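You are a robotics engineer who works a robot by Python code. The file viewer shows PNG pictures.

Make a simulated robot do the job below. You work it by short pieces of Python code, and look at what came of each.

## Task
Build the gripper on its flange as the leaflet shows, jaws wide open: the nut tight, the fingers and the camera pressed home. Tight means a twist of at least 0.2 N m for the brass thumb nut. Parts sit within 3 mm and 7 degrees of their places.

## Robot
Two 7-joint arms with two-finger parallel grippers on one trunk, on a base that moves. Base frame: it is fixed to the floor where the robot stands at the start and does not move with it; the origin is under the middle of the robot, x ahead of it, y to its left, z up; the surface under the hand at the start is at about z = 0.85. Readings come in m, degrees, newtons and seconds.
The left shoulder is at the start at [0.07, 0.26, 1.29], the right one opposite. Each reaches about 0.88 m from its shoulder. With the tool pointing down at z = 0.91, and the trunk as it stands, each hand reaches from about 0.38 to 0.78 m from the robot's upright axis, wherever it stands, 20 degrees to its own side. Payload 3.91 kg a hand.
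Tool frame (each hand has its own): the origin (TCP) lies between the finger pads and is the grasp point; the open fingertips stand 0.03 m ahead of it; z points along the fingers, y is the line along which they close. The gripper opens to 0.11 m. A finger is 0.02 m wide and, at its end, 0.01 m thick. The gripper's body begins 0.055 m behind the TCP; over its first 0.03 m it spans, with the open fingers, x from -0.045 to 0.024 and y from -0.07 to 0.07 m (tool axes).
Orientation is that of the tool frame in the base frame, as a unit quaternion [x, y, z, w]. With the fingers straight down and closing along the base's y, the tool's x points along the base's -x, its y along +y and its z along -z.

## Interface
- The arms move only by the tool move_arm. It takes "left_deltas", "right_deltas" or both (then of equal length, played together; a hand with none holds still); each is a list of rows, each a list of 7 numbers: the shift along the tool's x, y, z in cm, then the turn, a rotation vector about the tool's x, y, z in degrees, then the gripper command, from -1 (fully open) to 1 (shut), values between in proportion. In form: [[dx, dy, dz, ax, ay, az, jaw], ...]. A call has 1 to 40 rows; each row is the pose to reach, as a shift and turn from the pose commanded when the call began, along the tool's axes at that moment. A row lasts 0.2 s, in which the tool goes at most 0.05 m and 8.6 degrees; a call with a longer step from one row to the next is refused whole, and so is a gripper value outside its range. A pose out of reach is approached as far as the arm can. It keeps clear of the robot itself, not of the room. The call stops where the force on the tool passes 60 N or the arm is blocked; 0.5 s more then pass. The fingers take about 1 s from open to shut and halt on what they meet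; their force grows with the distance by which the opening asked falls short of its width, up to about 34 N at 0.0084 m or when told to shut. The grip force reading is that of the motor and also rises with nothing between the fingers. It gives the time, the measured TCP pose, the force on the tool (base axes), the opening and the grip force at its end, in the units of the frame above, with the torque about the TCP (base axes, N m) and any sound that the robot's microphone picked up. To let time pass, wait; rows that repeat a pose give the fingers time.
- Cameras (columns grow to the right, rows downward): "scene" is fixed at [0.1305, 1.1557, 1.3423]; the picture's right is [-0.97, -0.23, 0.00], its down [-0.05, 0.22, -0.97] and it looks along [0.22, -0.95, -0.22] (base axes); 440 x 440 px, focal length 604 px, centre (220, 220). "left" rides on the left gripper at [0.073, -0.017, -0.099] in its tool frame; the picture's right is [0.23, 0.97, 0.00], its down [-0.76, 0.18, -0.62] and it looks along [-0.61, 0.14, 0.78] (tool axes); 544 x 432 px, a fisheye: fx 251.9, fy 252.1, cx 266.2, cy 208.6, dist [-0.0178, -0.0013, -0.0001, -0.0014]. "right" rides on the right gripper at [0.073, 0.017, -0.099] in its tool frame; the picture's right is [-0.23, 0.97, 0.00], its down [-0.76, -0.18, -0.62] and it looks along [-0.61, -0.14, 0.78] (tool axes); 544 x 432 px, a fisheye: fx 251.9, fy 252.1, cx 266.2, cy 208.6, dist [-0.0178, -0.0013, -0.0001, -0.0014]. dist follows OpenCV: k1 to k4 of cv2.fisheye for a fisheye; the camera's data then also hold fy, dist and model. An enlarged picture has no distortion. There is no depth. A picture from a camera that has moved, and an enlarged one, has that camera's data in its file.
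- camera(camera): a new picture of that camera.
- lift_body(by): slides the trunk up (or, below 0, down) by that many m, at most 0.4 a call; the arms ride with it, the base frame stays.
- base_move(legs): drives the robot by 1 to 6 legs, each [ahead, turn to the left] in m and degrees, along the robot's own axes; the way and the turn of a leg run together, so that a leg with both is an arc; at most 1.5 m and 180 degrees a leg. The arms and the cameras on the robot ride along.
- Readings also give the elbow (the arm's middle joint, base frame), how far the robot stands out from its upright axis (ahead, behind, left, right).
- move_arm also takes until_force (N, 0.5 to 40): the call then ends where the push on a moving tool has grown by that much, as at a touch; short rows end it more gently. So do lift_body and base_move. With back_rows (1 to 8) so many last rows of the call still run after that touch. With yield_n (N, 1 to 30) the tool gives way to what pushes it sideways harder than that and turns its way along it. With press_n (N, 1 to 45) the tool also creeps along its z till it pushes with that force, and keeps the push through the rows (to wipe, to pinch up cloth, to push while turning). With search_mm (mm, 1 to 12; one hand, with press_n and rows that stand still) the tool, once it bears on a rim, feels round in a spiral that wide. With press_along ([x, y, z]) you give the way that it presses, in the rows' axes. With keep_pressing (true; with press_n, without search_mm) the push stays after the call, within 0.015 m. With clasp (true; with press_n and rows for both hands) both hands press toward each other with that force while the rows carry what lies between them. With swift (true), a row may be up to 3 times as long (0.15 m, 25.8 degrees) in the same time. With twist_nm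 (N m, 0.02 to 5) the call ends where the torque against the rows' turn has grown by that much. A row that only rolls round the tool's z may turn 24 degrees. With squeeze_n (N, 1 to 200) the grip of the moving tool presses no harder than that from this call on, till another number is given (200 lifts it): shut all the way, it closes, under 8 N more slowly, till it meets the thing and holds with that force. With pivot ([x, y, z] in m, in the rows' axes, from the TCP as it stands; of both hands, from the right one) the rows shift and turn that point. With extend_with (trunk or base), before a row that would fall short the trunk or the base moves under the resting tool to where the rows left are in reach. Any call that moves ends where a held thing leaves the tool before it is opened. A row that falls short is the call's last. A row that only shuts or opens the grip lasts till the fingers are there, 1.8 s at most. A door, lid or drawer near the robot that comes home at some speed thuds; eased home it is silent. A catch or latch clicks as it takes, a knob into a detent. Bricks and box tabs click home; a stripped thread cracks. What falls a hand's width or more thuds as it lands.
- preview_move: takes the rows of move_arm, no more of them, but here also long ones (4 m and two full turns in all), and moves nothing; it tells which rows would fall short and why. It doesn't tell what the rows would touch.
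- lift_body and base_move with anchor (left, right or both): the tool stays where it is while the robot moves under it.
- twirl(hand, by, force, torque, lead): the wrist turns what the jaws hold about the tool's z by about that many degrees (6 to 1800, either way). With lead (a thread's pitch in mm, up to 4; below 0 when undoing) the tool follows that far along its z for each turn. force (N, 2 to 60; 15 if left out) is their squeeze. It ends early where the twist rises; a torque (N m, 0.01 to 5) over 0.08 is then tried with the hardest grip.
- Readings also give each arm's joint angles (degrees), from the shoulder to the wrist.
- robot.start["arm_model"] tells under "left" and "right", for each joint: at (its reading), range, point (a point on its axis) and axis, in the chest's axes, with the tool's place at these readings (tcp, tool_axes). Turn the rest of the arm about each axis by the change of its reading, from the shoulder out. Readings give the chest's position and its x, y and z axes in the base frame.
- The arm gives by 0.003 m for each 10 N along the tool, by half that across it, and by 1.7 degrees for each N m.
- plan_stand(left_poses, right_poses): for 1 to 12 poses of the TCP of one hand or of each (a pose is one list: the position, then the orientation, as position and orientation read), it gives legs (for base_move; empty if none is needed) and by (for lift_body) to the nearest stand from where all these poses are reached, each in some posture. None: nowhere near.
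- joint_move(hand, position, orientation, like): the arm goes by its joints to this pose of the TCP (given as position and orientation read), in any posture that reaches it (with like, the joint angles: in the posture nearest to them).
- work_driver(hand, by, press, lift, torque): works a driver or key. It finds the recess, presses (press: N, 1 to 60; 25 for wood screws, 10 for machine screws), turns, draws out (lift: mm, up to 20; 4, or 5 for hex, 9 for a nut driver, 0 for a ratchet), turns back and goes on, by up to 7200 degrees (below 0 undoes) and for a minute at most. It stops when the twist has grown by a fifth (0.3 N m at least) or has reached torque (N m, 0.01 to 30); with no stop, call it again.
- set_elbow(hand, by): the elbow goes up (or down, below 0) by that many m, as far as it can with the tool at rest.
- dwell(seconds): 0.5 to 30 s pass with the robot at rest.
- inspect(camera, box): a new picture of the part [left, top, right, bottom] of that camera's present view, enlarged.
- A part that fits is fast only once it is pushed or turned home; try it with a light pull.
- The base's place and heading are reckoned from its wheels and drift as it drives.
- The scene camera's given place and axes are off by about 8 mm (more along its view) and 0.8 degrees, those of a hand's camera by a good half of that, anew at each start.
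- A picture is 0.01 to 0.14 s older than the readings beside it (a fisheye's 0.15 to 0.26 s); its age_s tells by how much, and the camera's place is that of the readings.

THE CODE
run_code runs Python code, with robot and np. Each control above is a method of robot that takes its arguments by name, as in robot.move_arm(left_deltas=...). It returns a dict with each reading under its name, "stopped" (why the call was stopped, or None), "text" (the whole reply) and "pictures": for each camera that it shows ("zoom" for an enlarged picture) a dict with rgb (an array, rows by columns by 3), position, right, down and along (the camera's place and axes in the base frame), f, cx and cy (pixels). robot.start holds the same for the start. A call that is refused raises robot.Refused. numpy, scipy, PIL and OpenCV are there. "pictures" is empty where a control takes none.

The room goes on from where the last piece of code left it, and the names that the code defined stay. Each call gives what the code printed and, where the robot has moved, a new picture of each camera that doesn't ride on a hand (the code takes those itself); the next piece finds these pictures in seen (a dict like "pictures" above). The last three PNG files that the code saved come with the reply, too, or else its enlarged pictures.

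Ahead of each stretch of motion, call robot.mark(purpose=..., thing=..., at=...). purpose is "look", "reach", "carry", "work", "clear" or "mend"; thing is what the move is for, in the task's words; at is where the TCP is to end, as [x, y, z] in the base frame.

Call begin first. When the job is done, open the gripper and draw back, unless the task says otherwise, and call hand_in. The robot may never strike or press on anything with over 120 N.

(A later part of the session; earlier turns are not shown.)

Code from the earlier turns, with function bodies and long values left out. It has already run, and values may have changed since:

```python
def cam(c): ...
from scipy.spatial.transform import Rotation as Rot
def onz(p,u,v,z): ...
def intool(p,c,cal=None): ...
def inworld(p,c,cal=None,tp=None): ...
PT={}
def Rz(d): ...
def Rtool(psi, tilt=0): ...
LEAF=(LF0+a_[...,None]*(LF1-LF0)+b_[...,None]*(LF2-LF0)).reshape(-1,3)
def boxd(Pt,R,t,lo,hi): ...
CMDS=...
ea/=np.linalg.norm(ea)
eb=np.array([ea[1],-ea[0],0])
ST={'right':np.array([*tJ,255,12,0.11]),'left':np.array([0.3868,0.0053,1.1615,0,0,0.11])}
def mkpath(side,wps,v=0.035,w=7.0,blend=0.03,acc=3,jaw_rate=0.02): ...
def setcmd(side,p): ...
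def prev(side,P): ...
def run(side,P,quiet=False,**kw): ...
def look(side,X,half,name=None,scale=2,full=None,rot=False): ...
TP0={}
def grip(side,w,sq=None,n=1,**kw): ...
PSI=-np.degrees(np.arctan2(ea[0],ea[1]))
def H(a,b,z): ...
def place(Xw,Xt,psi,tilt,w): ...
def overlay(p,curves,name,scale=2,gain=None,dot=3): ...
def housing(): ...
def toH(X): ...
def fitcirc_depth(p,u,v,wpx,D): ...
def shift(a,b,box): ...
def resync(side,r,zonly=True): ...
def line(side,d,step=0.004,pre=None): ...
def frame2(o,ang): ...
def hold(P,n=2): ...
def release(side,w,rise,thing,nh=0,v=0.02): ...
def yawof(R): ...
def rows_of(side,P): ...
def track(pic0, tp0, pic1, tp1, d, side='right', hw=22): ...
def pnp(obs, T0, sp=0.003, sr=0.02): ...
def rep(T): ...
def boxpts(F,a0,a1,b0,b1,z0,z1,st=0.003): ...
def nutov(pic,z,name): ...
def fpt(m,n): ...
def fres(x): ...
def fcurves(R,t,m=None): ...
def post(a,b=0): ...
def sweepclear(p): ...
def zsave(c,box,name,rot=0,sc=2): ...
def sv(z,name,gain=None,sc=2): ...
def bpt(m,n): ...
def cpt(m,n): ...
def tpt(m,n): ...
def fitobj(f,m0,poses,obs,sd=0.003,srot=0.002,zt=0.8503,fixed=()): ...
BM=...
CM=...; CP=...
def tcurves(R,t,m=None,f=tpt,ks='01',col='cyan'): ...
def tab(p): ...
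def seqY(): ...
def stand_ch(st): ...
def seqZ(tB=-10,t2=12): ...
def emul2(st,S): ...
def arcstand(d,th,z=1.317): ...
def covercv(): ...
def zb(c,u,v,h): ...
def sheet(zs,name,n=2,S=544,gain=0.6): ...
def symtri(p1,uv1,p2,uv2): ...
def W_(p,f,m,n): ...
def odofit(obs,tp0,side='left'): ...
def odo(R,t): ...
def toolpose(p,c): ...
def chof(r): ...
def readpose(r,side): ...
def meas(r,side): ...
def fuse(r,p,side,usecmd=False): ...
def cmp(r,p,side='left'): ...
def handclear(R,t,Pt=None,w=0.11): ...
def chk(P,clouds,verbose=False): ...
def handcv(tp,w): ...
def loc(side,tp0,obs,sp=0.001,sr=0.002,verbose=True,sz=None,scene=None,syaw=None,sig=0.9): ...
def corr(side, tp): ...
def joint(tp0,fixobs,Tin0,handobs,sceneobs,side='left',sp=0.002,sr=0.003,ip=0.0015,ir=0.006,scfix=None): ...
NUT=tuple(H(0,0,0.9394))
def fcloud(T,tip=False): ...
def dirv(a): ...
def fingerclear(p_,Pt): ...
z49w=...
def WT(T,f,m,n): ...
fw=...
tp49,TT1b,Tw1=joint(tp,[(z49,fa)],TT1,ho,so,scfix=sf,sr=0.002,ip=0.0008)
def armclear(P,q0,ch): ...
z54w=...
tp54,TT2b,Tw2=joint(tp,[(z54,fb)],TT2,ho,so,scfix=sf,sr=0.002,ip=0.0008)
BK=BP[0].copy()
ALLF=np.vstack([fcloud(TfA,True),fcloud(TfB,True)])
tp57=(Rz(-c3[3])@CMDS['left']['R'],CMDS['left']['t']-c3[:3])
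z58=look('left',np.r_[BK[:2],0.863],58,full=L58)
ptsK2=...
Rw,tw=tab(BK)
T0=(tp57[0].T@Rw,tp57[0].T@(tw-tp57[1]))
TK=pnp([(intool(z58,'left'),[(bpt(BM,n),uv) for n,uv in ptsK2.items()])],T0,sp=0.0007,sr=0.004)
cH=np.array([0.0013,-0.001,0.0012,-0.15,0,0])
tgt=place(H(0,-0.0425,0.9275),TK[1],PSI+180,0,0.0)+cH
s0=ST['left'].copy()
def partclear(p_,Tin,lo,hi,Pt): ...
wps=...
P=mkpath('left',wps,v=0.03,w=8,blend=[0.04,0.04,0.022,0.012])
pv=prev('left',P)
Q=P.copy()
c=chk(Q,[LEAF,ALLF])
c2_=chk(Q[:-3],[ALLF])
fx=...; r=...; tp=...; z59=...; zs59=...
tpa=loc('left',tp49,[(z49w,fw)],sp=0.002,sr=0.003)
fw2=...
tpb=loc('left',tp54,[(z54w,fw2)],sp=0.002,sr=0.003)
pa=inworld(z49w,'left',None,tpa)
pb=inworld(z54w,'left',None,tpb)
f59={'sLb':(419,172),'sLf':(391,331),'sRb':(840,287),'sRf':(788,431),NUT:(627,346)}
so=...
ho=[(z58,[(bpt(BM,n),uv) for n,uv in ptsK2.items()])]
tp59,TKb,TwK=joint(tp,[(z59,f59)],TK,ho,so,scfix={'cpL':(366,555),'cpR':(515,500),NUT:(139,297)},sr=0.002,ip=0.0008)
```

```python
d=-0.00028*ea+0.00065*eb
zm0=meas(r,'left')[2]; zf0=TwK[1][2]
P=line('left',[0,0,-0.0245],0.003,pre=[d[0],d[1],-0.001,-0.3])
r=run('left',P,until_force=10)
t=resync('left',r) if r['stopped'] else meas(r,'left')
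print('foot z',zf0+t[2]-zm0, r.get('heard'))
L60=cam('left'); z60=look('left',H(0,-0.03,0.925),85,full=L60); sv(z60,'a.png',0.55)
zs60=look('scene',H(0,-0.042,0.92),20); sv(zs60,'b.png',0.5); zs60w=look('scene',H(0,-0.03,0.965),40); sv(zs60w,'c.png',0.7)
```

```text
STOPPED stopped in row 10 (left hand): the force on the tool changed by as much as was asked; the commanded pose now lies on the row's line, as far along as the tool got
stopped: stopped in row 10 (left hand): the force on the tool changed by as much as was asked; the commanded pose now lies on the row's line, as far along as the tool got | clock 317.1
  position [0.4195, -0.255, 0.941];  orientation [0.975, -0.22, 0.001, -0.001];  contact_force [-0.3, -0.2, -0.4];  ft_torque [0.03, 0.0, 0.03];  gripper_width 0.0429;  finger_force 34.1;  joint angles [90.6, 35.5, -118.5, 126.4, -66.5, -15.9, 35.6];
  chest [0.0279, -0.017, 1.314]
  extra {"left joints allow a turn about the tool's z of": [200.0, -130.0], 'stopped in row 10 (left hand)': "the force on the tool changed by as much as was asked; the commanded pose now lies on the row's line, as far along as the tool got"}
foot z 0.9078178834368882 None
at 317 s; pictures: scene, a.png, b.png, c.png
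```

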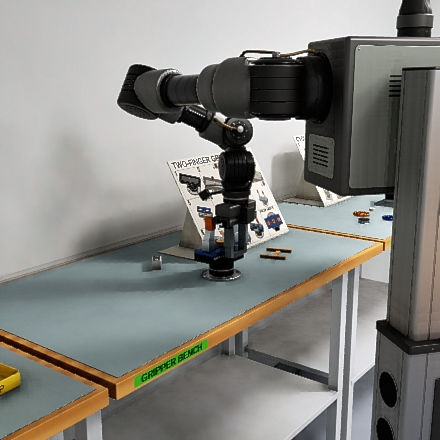

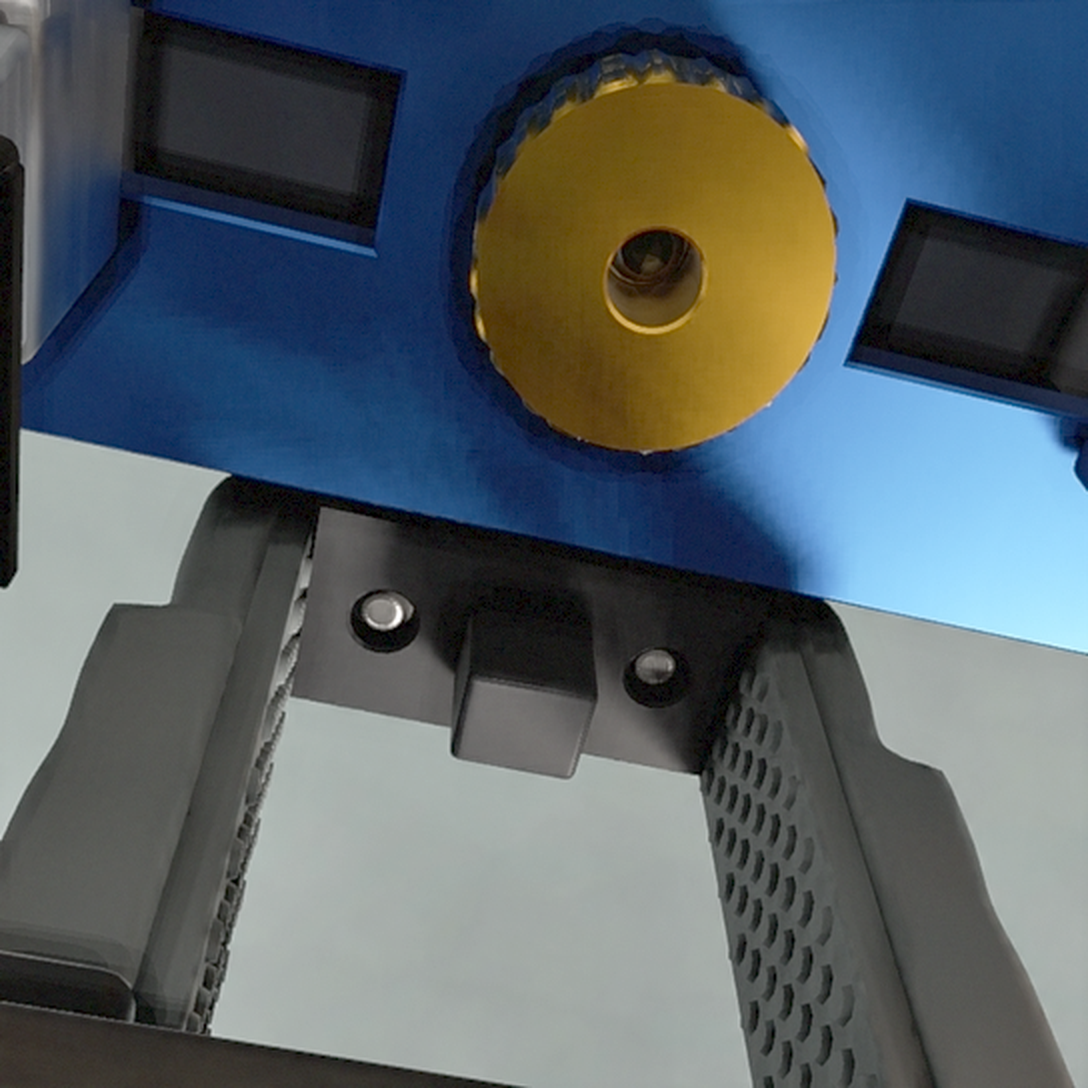

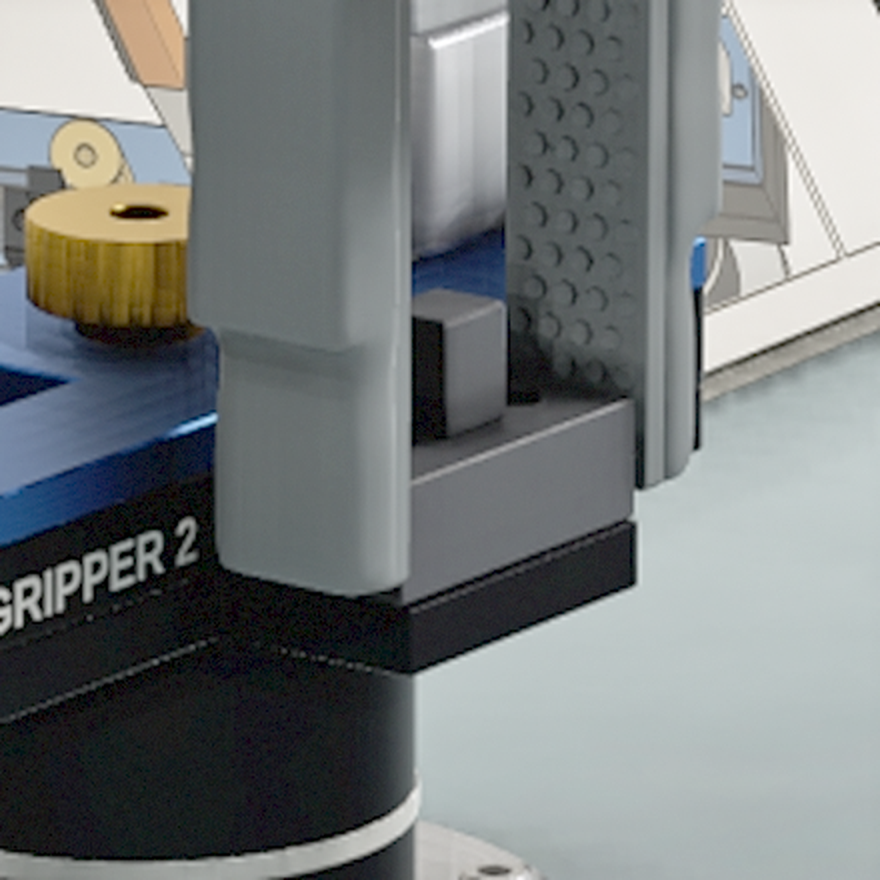

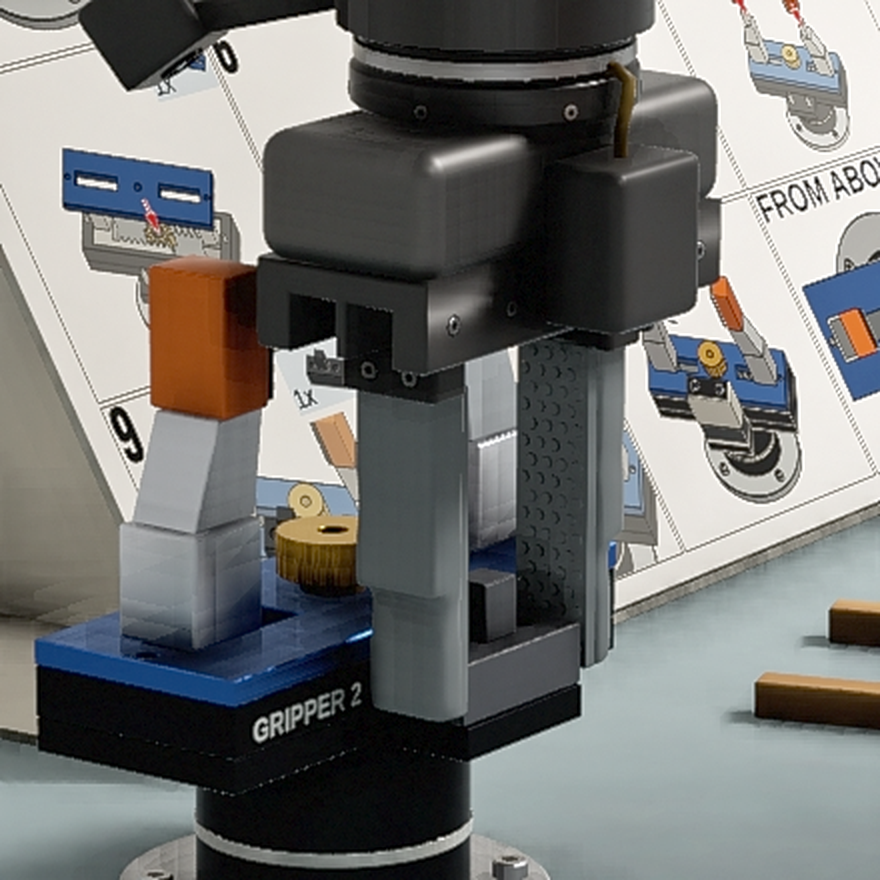

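```python
CK=CP[0].copy(); Rc=Rtool(CK[2]+90,0)
g4=np.r_[np.r_[CK[:2],0.8875]-0.0025*Rc[:,0],CK[2]+90,0,0.062]
cF=np.array([0.0022,-0.0015,0.0008,0,0,0])
pre4=g4+cF+[0,0,0.048,0,0,0.01]
s0=ST['left'].copy(); s0[5]=0.06
wps=[np.r_[s0[:3]-0.004*eb+[0,0,0.045],s0[3],0,0.06],np.r_[H(0,-0.053,1.068),s0[3],0,0.06],np.r_[H(0.02,0.06,1.068),170,0,0.064],np.r_[pre4[:2]+0.008*ea[:2]-0.012*eb[:2],0.985,194,0,0.07],pre4]
old=ST['left'].copy(); ST['left']=s0.copy(); P=mkpath('left',wps,v=0.03,blend=[0.012,0.022,0.04,0.035]); ST['left']=old
pv=prev('left',np.vstack([s0,P])); Pg=np.vstack([P,g4+cF]); ac=armclear(Pg,r['left_joint angles'],chof(r))
for p_,a_ in zip(Pg,ac): print(np.round(toH(p_[:3])*1000),round(p_[3]),np.round([handclear(Rtool(p_[3]),p_[:3],LEAF,p_[5]),handclear(Rtool(p_[3]),p_[:3],ALLF,p_[5]),a_[0]],3))
print(pv)
```

```text
[ -1. -44. 951.] 155 [0.113 0.006 0.164]
[ -1. -45. 971.] 155 [0.124 0.02  0.175]
[  -1.  -48. 1001.] 155 [0.141 0.025 0.192]
[  -0.  -50. 1032.] 155 [0.158 0.027 0.209]
[   1.  -48. 1061.] 156 [0.171 0.034 0.223]
[   6.  -20. 1068.] 159 [0.155 0.03  0.205]
[  11.   10. 1068.] 163 [0.137 0.03  0.182]
[  17.   39. 1067.] 167 [0.114 0.03  0.16 ]
[  23.   68. 1058.] 172 [0.088 0.039 0.137]
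[  31.   92. 1042.] 177 [0.069 0.055 0.117]
[  39.  115. 1024.] 183 [0.061 0.075 0.1  ]
[  47.  138. 1006.] 188 [0.052 0.078 0.088]
[ 52. 159. 984.] 193 [0.037 0.078 0.08 ]
[ 52. 170. 961.] 196 [0.03  0.079 0.075]
[ 49. 174. 945.] 197 [0.028 0.081 0.071]
[ 48. 176. 936.] 197 [0.026 0.082 0.069]
[ 48. 176. 888.] 197 [0.031 0.081 0.062]
every row is in reach
at 317 s; pictures: scene
```

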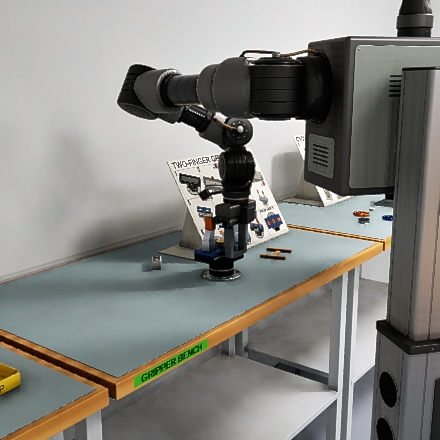

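```python
robot.mark(purpose='clear',thing='camera bracket',at=[float(x) for x in s0[:3]])
r=grip('left',0.06)
robot.mark(purpose='reach',thing='camera',at=[float(x) for x in g4[:3]])
r=run('left',hold(P,3))
L61=cam('left'); cmp(r,L61); TP0['l61']=fuse(r,L61,'left')
z61=look('left',np.r_[CK[:2],0.865],58,full=L61); zs61=look('scene',[0.62,-0.31,0.96],62)
tp=(TP0['l61'][0],TP0['l61'][1]+[-0.0015,0.0013,0.0])
overlay(inworld(z61,'left',None,tp),tcurves(*tab(CK),CM,cpt,'012'),'a.png',gain=0.8); sv(zs61,'b.png',0.8)
seatK=(Rz(PSI+90),H(0,-0.0419,0.9077))
zs61b=look('scene',H(0,-0.042,0.92),18); overlay(inworld(zs61b,'scene'),tcurves(*seatK,BM,bpt,'013'),'c.png',gain=0.5)
```

```text
stopped: None | clock 317.6
  position [0.4195, -0.2553, 0.941];  orientation [0.975, -0.22, 0.0, 0.0];  contact_force [0.3, -0.3, -0.4];  ft_torque [0.04, -0.03, -0.01];  gripper_width 0.0602;  finger_force 0.0;  joint angles [90.6, 35.5, -118.5, 126.4, -66.5, -15.9, 35.6];
  chest [0.0281, -0.0175, 1.314]
  extra {'left_mean force': [0.39, 0.66, 0.66], 'right_mean force': [0.47, 0.14, 0.11], "left joints allow a turn about the tool's z of": [200.0, -130.0]}
stopped: None | clock 322.1
  position [0.6399, -0.3034, 0.9368];  orientation [0.989, 0.147, 0.0, -0.001];  contact_force [-1.3, -1.1, 0.8];  ft_torque [0.0, -0.03, 0.02];  gripper_width 0.071;  finger_force 0.1;  joint angles [93.7, 47.2, -121.5, 87.8, -61.5, 3.5, 31.2];
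  chest [0.0296, -0.0178, 1.3121]
  extra {'left_mean force': [0.23, 0.08, 0.07], 'right_mean force': [0.07, -0.04, 0.28], "left joints allow a turn about the tool's z of": [210.0, -150.0]}
read dt mm [-0.12 -0.52  0.5 ] dR deg [0.11 0.02 0.1 ]
pic dt mm [-1.   -1.39 -1.93] dR deg [ 0.11 -0.05  0.05]
fk dt mm [ 1.16 -0.52  0.94] dR deg [ 0.14 -0.1   0.07]
at 322 s; pictures: scene, a.png, b.png, c.png
```

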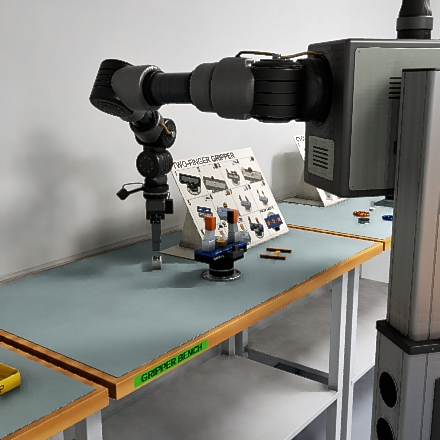

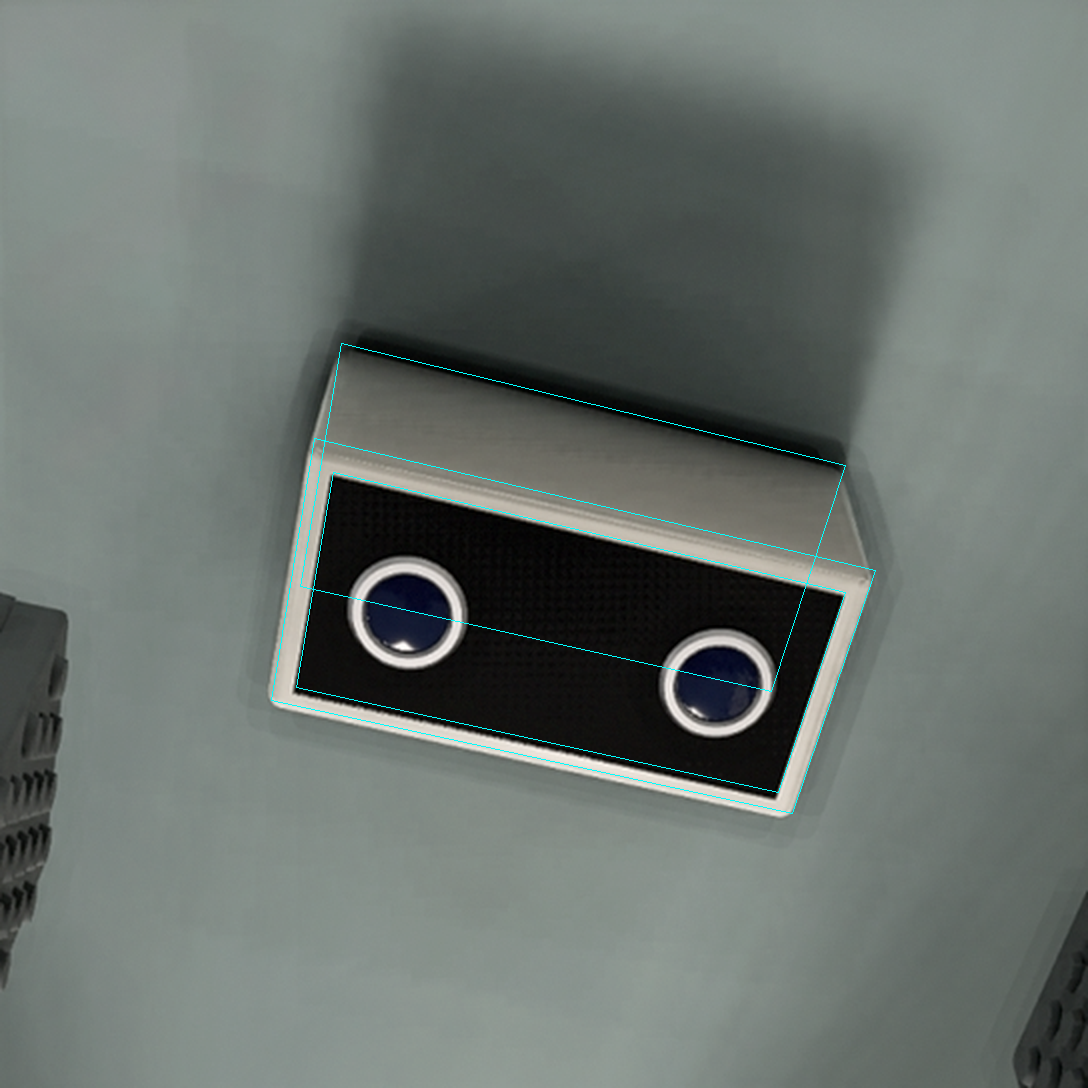

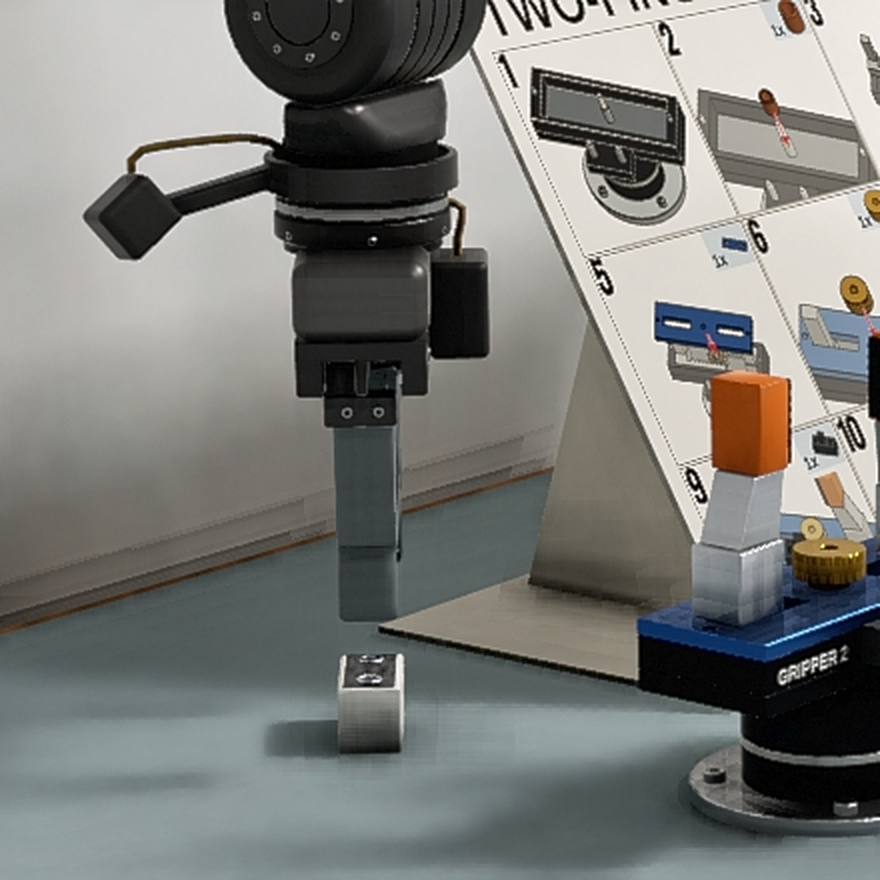

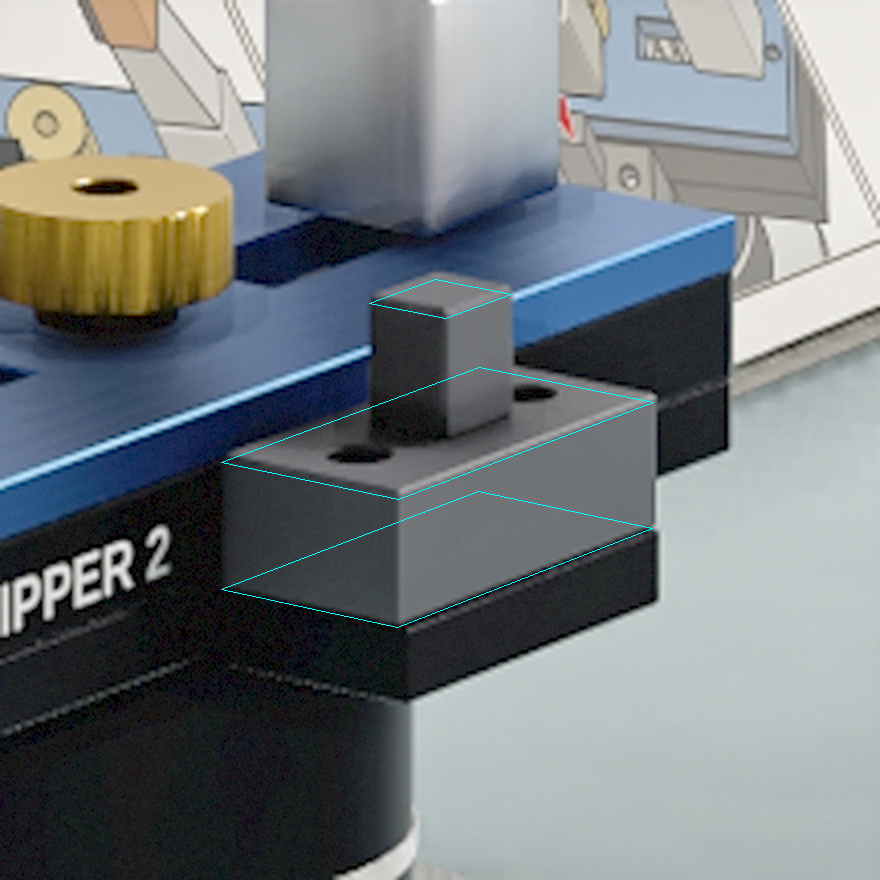

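```python
ptsC={'2+-':(332,474),'2--':(844,595),'2++':(293,693),'2-+':(776,799),'l+':(408,613),'l-':(717,684),'0+-':(341,346),'0--':(843,466)}
tp61=loc('left',tp,[(z61,{W_(CK,cpt,CM,n):uv for n,uv in ptsC.items()})],sp=0.003,sr=0.002,sz=0.0006,syaw=0.02,sig=1.2)
c4=corr('left',tp61); print(c4)
g=g4+c4; g[2]=g4[2]+0.0008
mid=g.copy(); mid[2]+=0.028; mid[5]=0.066
P=mkpath('left',[mid,g],v=0.016,blend=0.012,acc=2)
r=run('left',hold(P,2))
L62=cam('left'); cmp(r,L62); TP0['l62']=fuse(r,L62,'left')
z62=look('left',np.r_[CK[:2],0.865],80,full=L62); zs62=look('scene',np.r_[CK[:2],0.87],20)
tp62=(Rz(-c4[3])@CMDS['left']['R'],CMDS['left']['t']-c4[:3])
overlay(inworld(z62,'left',None,tp62),tcurves(*tab(CK),CM,cpt,'012'),'a.png',gain=0.8); sv(zs62,'b.png',0.8)
```

```text
loc corr [ 0.28 -0.06 -0.37 -0.1   0.32  1.6 ] res [-0.5  1.   0.   0.6  0.3 -0.9  0.2 -0.9  0.1 -0.5  0.4 -0.9 -0.6  0.3  0.2  1.3]
[ 0.0009 -0.0005  0.0002 -0.1627  0.      0.    ]
stopped: None | clock 323.8
  position [0.6372, -0.3028, 0.8878];  orientation [0.989, 0.146, 0.0, -0.001];  contact_force [-0.3, 0.1, 0.2];  ft_torque [-0.03, 0.0, -0.01];  gripper_width 0.0621;  finger_force 0.1;  joint angles [88.1, 44.9, -124.0, 83.6, -54.8, 2.4, 30.2];
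  chest [0.0284, -0.0184, 1.3149]
  extra {'left_mean force': [0.17, -0.36, -0.11], 'right_mean force': [0.25, 0.09, 0.34], "left joints allow a turn about the tool's z of": [210.0, -150.0]}
read dt mm [-1.52 -0.93 -0.5 ] dR deg [0.11 0.02 0.15]
pic dt mm [-0.23 -0.06 -1.53] dR deg [0.11 0.03 0.11]
fk dt mm [-1.32 -0.41 -0.34] dR deg [0.09 0.03 0.17]
at 324 s; pictures: scene, a.png, b.png
```

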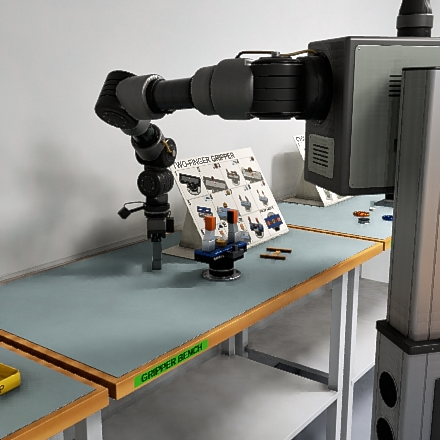

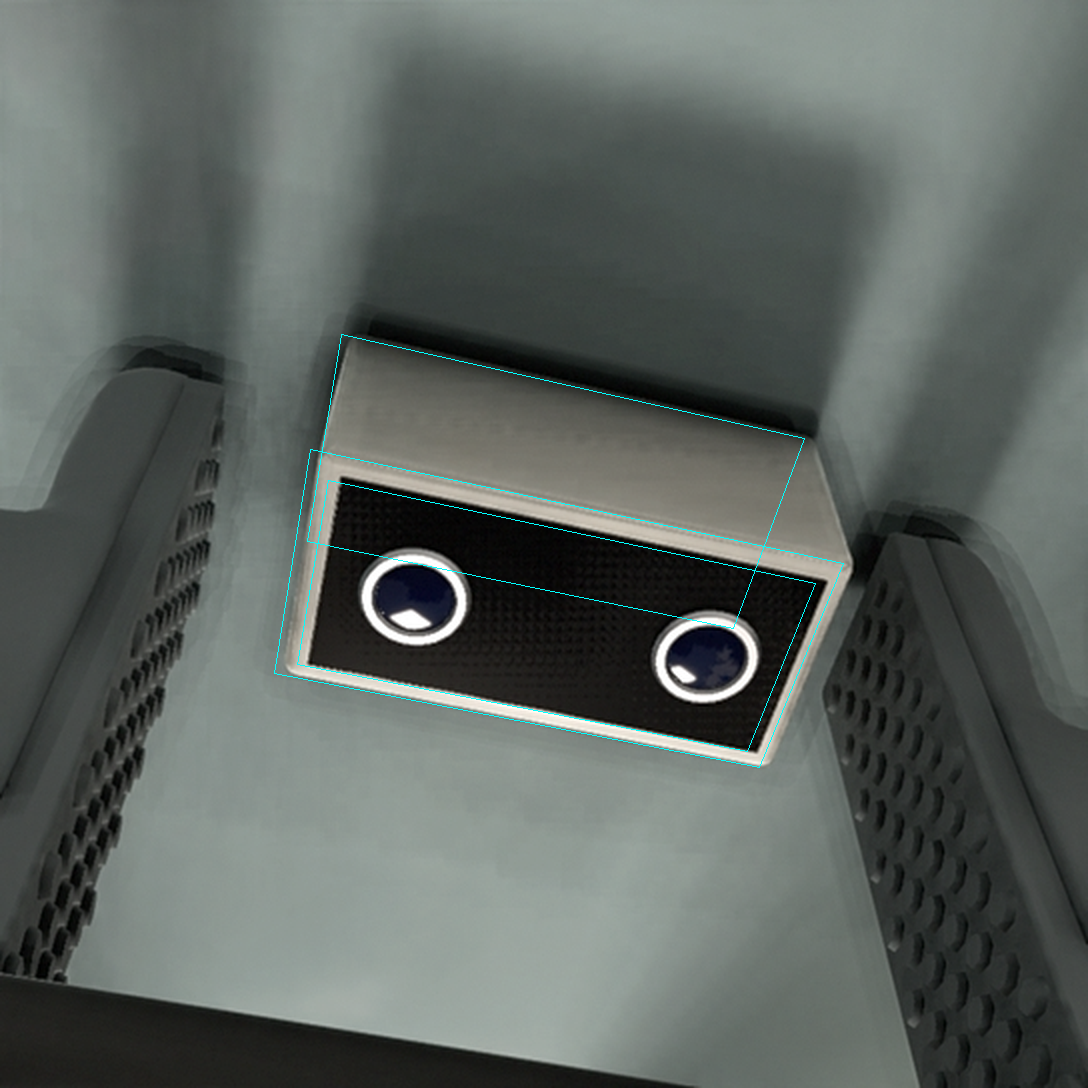

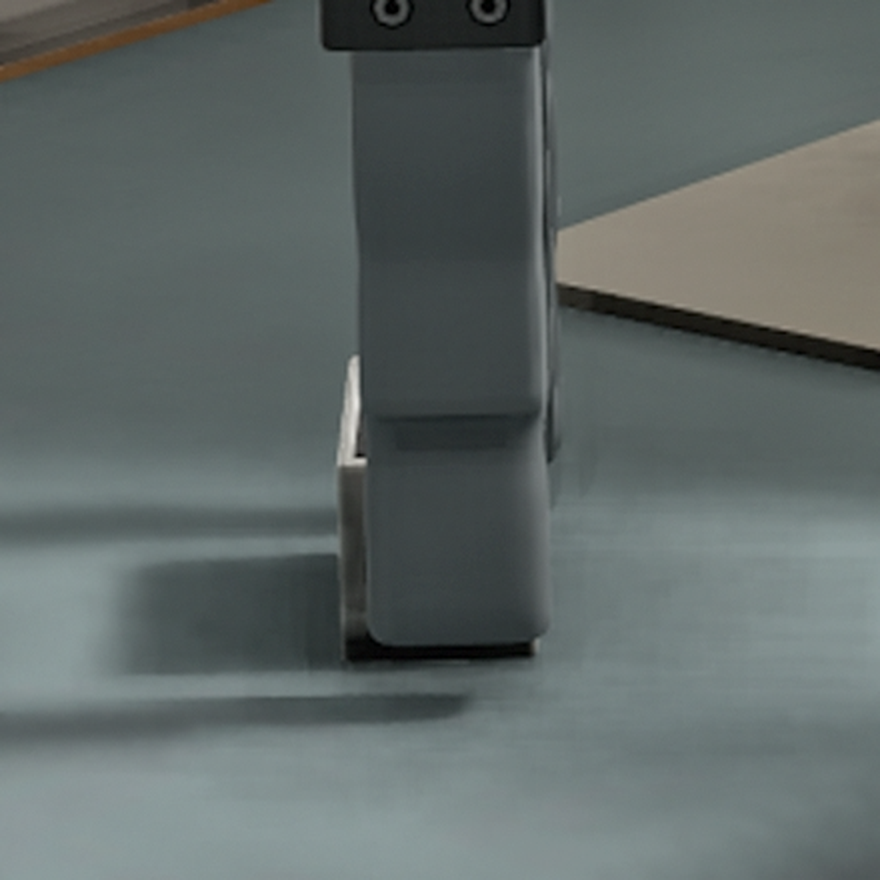

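```python
r=grip('left',0.0)
L63=cam('left'); TP0['l63']=fuse(r,L63,'left')
z63=look('left',np.r_[CK[:2],0.866],62,full=L63); sv(z63,'a.png',0.8)
```

```text
stopped: None | clock 324.9
  position [0.6385, -0.3028, 0.8887];  orientation [0.989, 0.146, 0.0, -0.001];  contact_force [-0.3, 0.2, -0.1];  ft_torque [0.03, -0.02, 0.02];  gripper_width 0.0452;  finger_force 33.4;  joint angles [88.2, 44.9, -123.9, 83.6, -55.0, 2.5, 30.2];
  chest [0.0285, -0.0183, 1.3149]
  extra {'left_mean force': [-0.23, 0.12, 0.29], 'right_mean force': [-0.12, 0.09, 0.22], "left joints allow a turn about the tool's z of": [210.0, -150.0]}
at 325 s; pictures: scene, a.png
```

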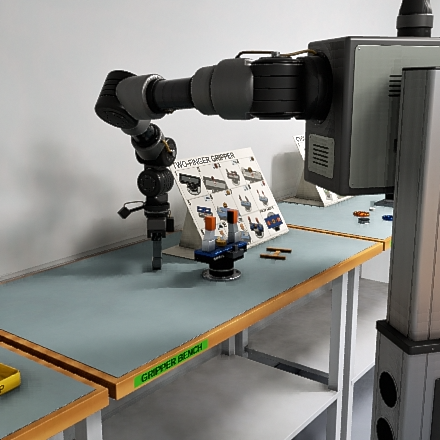

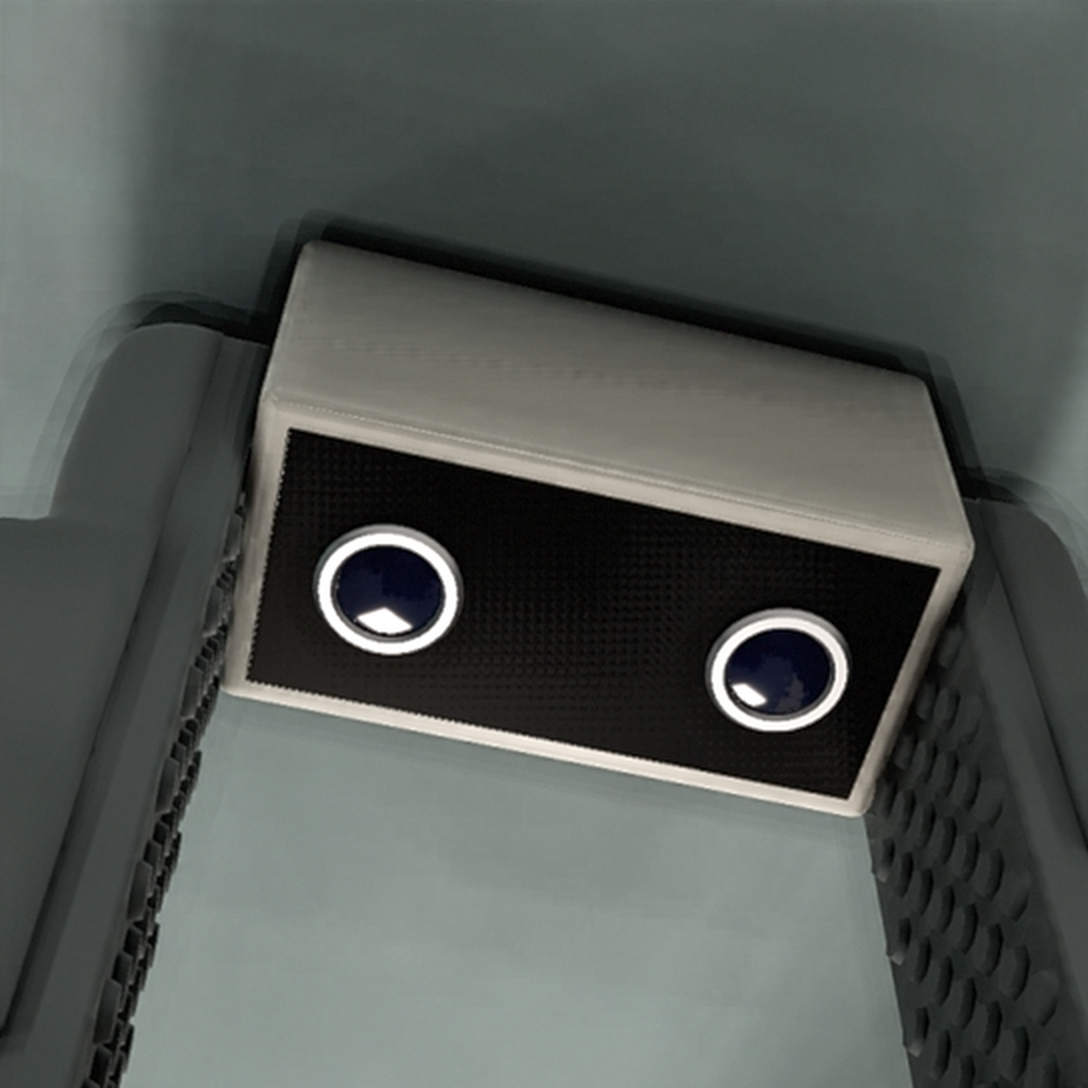

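```python
ptsC2={'2+-':(289,429),'2--':(938,568),'2++':(245,682),'2-+':(848,800),'l+':(389,591),'l-':(779,671),'0+-':(307,237),'0--':(924,378)}
CM['ly']=0; CM['pw']=0.0188
Rw,tw=tab(CK); T0=(tp62[0].T@Rw,tp62[0].T@(tw-tp62[1])); print(T0[1])
TC=pnp([(intool(z63,'left'),[(cpt(CM,n),uv) for n,uv in ptsC2.items()])],T0,sp=0.0007,sr=0.004)
print(np.round(TC[1]*1000,2), np.round(np.degrees(Rot.from_matrix(TC[0]@T0[0].T).as_rotvec()),2))
cH=np.array([0.0012,-0.0013,0.0008,-0.3,0,0])
tgt=place(H(0,-0.0419,0.9425),TC[1],PSI+180,0,0.0)+cH; print(tgt)
s0=ST['left'].copy()
wps=[np.r_[s0[:3]+0.008*ea-0.008*eb+[0,0,0.075],194,0,0],np.r_[H(0.025,0.065,1.072),170,0,0],np.r_[H(0,-0.052,1.072),tgt[3:]],np.r_[tgt[:2]-0.002*eb[:2],1.005,tgt[3:]],tgt]
P=mkpath('left',wps,v=0.03,w=8,blend=[0.035,0.04,0.022,0.012]); pv=prev('left',P); Q=P.copy(); Q[:,5]=0.046; c=chk(Q,[LEAF,ALLF]); pc=min(partclear(p_,TC,[-.023,-.0115,0],[.023,.0115,.026],ALLF) for p_ in P); print(len(P),pv,c,pc)
if pv.startswith('every') and c[0]>0.028 and c[1]>0.018 and pc>0.018:
    robot.mark(purpose='carry',thing='camera',at=[float(x) for x in tgt[:3]-[0,0,0.021]])
    r=run('left',hold(P,3))
    L64=cam('left'); cmp(r,L64); TP0['l64']=fuse(r,L64,'left')
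    z64=look('left',H(0,-0.025,0.94),85,full=L64); zs64=look('scene',H(0,-0.042,0.938),18)
    tp=(TP0['l64'][0],TP0['l64'][1]+[-0.0005,0.0015,0.0002]); Tf=(tp[0]@TC[0],tp[1]+tp[0]@TC[1])
    seatK=(Rz(PSI+90),H(0,-0.0419,0.9082))
    fx=[(np.array(NUT)[None],'red')]+[(PT[n][None],'red') for n in['sLb','sLf','sRb','sRf']]+covercv()+tcurves(*seatK,BM,bpt,'13','yellow')
    overlay(inworld(z64,'left',None,tp),tcurves(*Tf,CM,cpt,'02')+fx,'a.png',gain=0.6)
    overlay(inworld(zs64,'scene'),tcurves(*Tf,CM,cpt,'01')+tcurves(*seatK,BM,bpt,'13','yellow'),'b.png',gain=0.6); sv(zs64,'c.png',0.6)
```

```text
[ 0.0025 -0.      0.0378]
pnp res [-0.1  0.3  1.1  0.4  0.5 -0.6 -0.4 -0.6 -0.3  0.  -0.5 -0.2 -1.2  0.5  0.9  0.4] sd [0.13 0.07 0.22 2.79 3.11 2.27]
[ 2.97 -0.08 38.67] [-0.02 -0.03  0.06]
[  0.4238  -0.2507   0.982  155.373    0.       0.    ]
17 every row is in reach [0.029 0.02 ] 0.02138399033813588
stopped: None | clock 329.0
  position [0.4203, -0.2558, 0.9829];  orientation [0.976, -0.219, -0.001, -0.001];  contact_force [0.0, -0.6, 0.3];  ft_torque [0.0, 0.03, 0.0];  gripper_width 0.0452;  finger_force 33.9;  joint angles [97.0, 35.7, -118.2, 130.5, -67.6, -10.7, 39.4];
  chest [0.0279, -0.0172, 1.317]
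  extra {'left_mean force': [0.09, -0.16, -0.59], 'right_mean force': [-0.18, 0.21, -0.03], "left joints allow a turn about the tool's z of": [210.0, -130.0]}
read dt mm [-0.46 -1.62  0.93] dR deg [ 0.14  0.09 -0.01]
pic dt mm [-1.43 -1.87 -1.08] dR deg [ 0.14  0.12 -0.01]
fk dt mm [-1.94 -0.02  1.38] dR deg [ 0.13  0.13 -0.05]
at 329 s; pictures: scene, a.png, b.png, c.png
```

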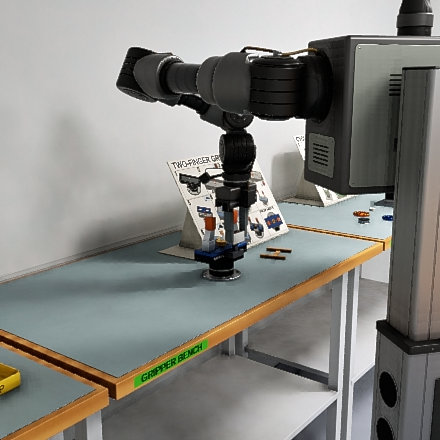

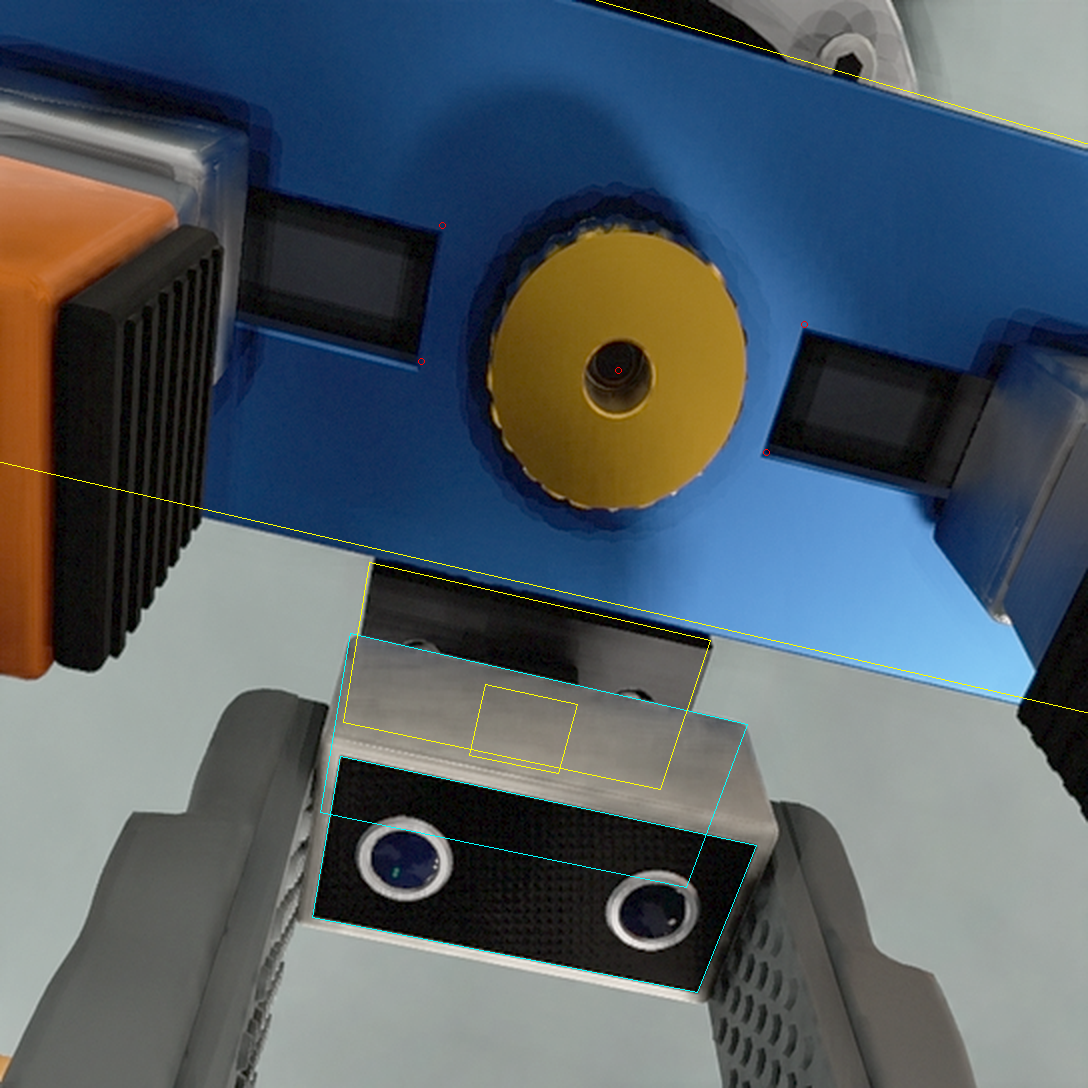

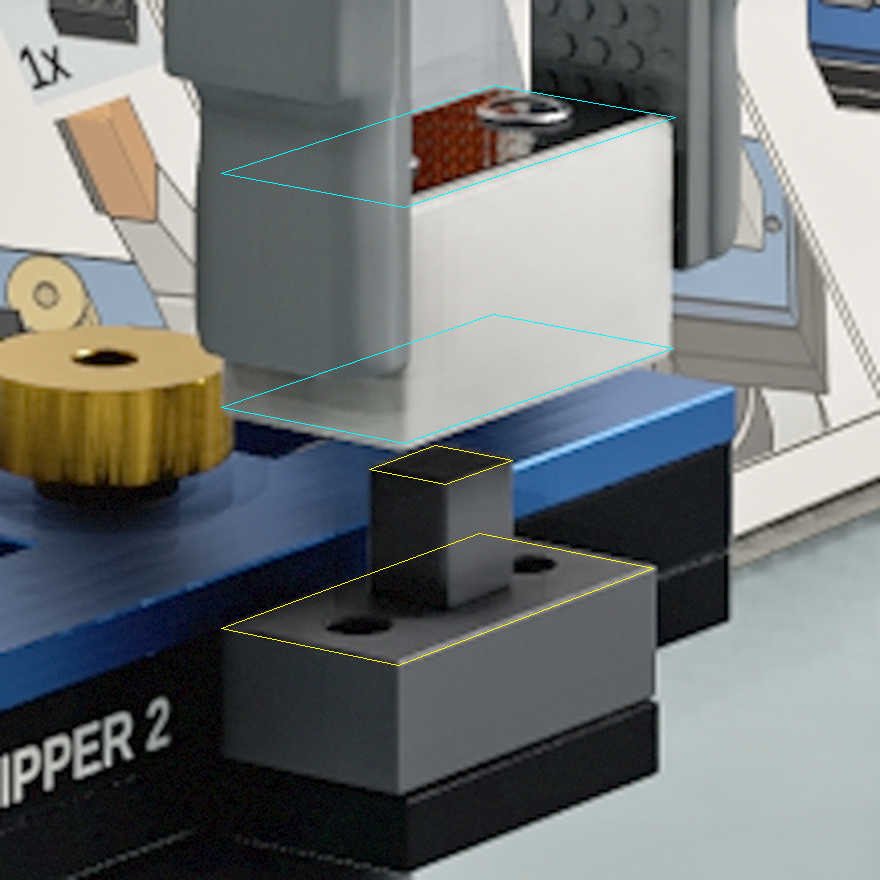

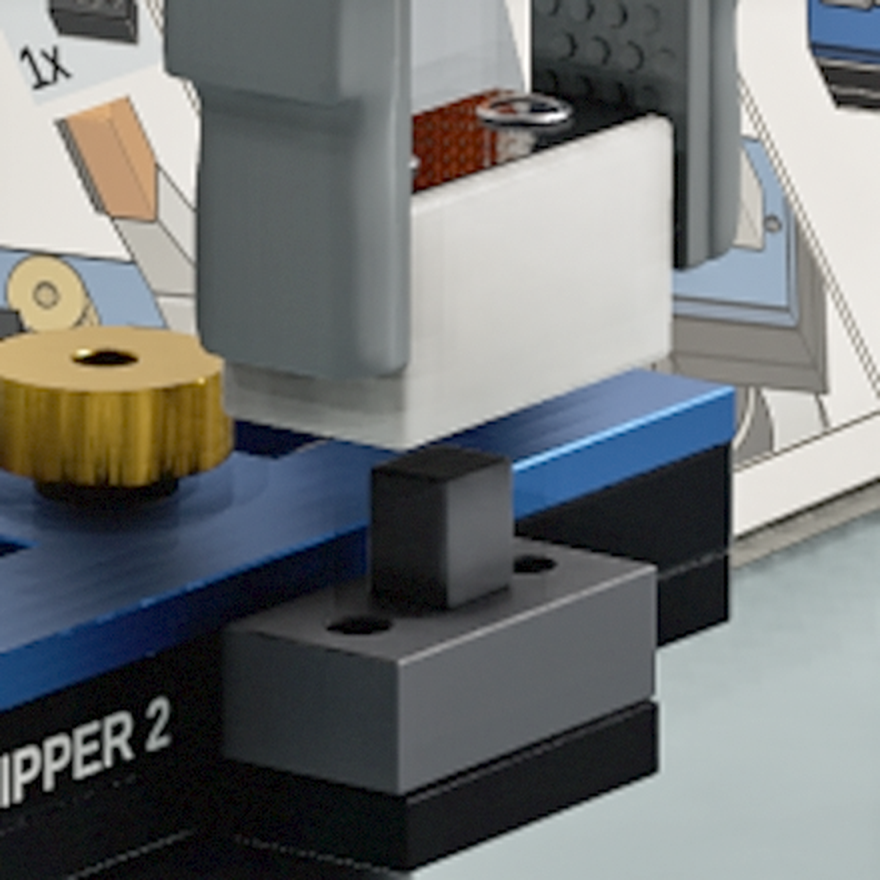

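```python
f64={'sLb':(440,232),'sLf':(417,370),'sRb':(803,328),'sRf':(761,457),NUT:(618,378),WT(seatK,bpt,BM,'1+-'):(371,566),WT(seatK,bpt,BM,'1--'):(713,643)}
so=[(zs64,[(cpt(CM,n),uv) for n,uv in {'0++':(405,451),'0-+':(673,356),'0+-':(223,414),'1-+':(673,118),'l-':(524,108)}.items()])]
sf={WT(seatK,bpt,BM,n):uv for n,uv in {'1++':(399,663),'1-+':(655,566),'1+-':(223,627),'3++':(446,482),'3-+':(512,458),'3+-':(371,467)}.items()}
ho=[(z63,[(cpt(CM,n),uv) for n,uv in ptsC2.items()])]
tp64,TCb,TwC=joint(tp,[(z64,f64)],TC,ho,so,scfix=sf,sr=0.002,ip=0.0008)
off=toH(seatK[1])-toH(TwC[1]); print('off',off*1000)
if np.hypot(*off[:2])<0.002:
    d=off[0]*ea+off[1]*eb; dps=90-(np.degrees(np.arctan2(TwC[0][1,0],TwC[0][0,0]))-PSI)%360
    zm0=meas(r,'left')[2]; zf0=TwC[1][2]
    P=line('left',[0,0,-0.026],0.003,pre=[d[0],d[1],-0.001,dps])
    r=run('left',P,until_force=12)
    t=resync('left',r) if r['stopped'] else meas(r,'left')
    print('foot z',zf0+t[2]-zm0, r.get('heard'))
    L65=cam('left'); z65=look('left',H(0,-0.03,0.93),85,full=L65); sv(z65,'a.png',0.7)
    seatC=(Rz(PSI+90),H(0,-0.0419,0.9214))
    zs65=look('scene',H(0,-0.042,0.928),16); overlay(inworld(zs65,'scene'),tcurves(*seatC,CM,cpt,'01'),'b.png',gain=0.6); sv(zs65,'c.png',0.6)
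```

```text
corr [ 0.49 -0.18 -0.34 -0.56  0.73 -1.6  -0.25  0.14  0.39 -4.86 -1.53 -3.46  0.37 -0.86]
res [ 0.2 -0.3  1.3 -1.4  0.1  0.9  2.2  0.  -0.7 -0.8 -1.4  0.8 -2.1  0.8 -0.1  0.3  0.2  0.   0.7 -0.5 -0.3 -0.6 -0.1 -0.1 -0.6 -0.3 -0.2  1.   0.6  0.5 -0.5 -1.   0.
 -2.4 -0.7 -0.2  0.1  1.7  0.5  1.7 -0.   0.4 -0.2  0.7 -0.2 -0.2  0.2  0.6  0.4  0.5 -0.6  0.4]
part at [ -1.02 -42.15 943.46] yaw-PSI 89.73 lean a,b deg [0.27 0.3 ]
off [  1.0154   0.2453 -35.2635]
STOPPED stopped in row 10 (left hand): the force on the tool changed by as much as was asked; the commanded pose now lies on the row's line, as far along as the tool got
stopped: stopped in row 10 (left hand): the force on the tool changed by as much as was asked; the commanded pose now lies on the row's line, as far along as the tool got | clock 331.8
  position [0.4201, -0.254, 0.9612];  orientation [0.977, -0.215, 0.0, -0.001];  contact_force [0.5, -0.6, 0.5];  ft_torque [-0.04, -0.03, 0.01];  gripper_width 0.0452;  finger_force 33.6;  joint angles [93.7, 35.6, -118.7, 128.4, -66.8, -13.5, 38.0];
  chest [0.028, -0.017, 1.3169]
  extra {"left joints allow a turn about the tool's z of": [210.0, -130.0], 'heard': 'snap', 'stopped in row 10 (left hand)': "the force on the tool changed by as much as was asked; the commanded pose now lies on the row's line, as far along as the tool got"}
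foot z 0.9217654882567192 snap
at 332 s; pictures: scene, a.png, b.png, c.png
```

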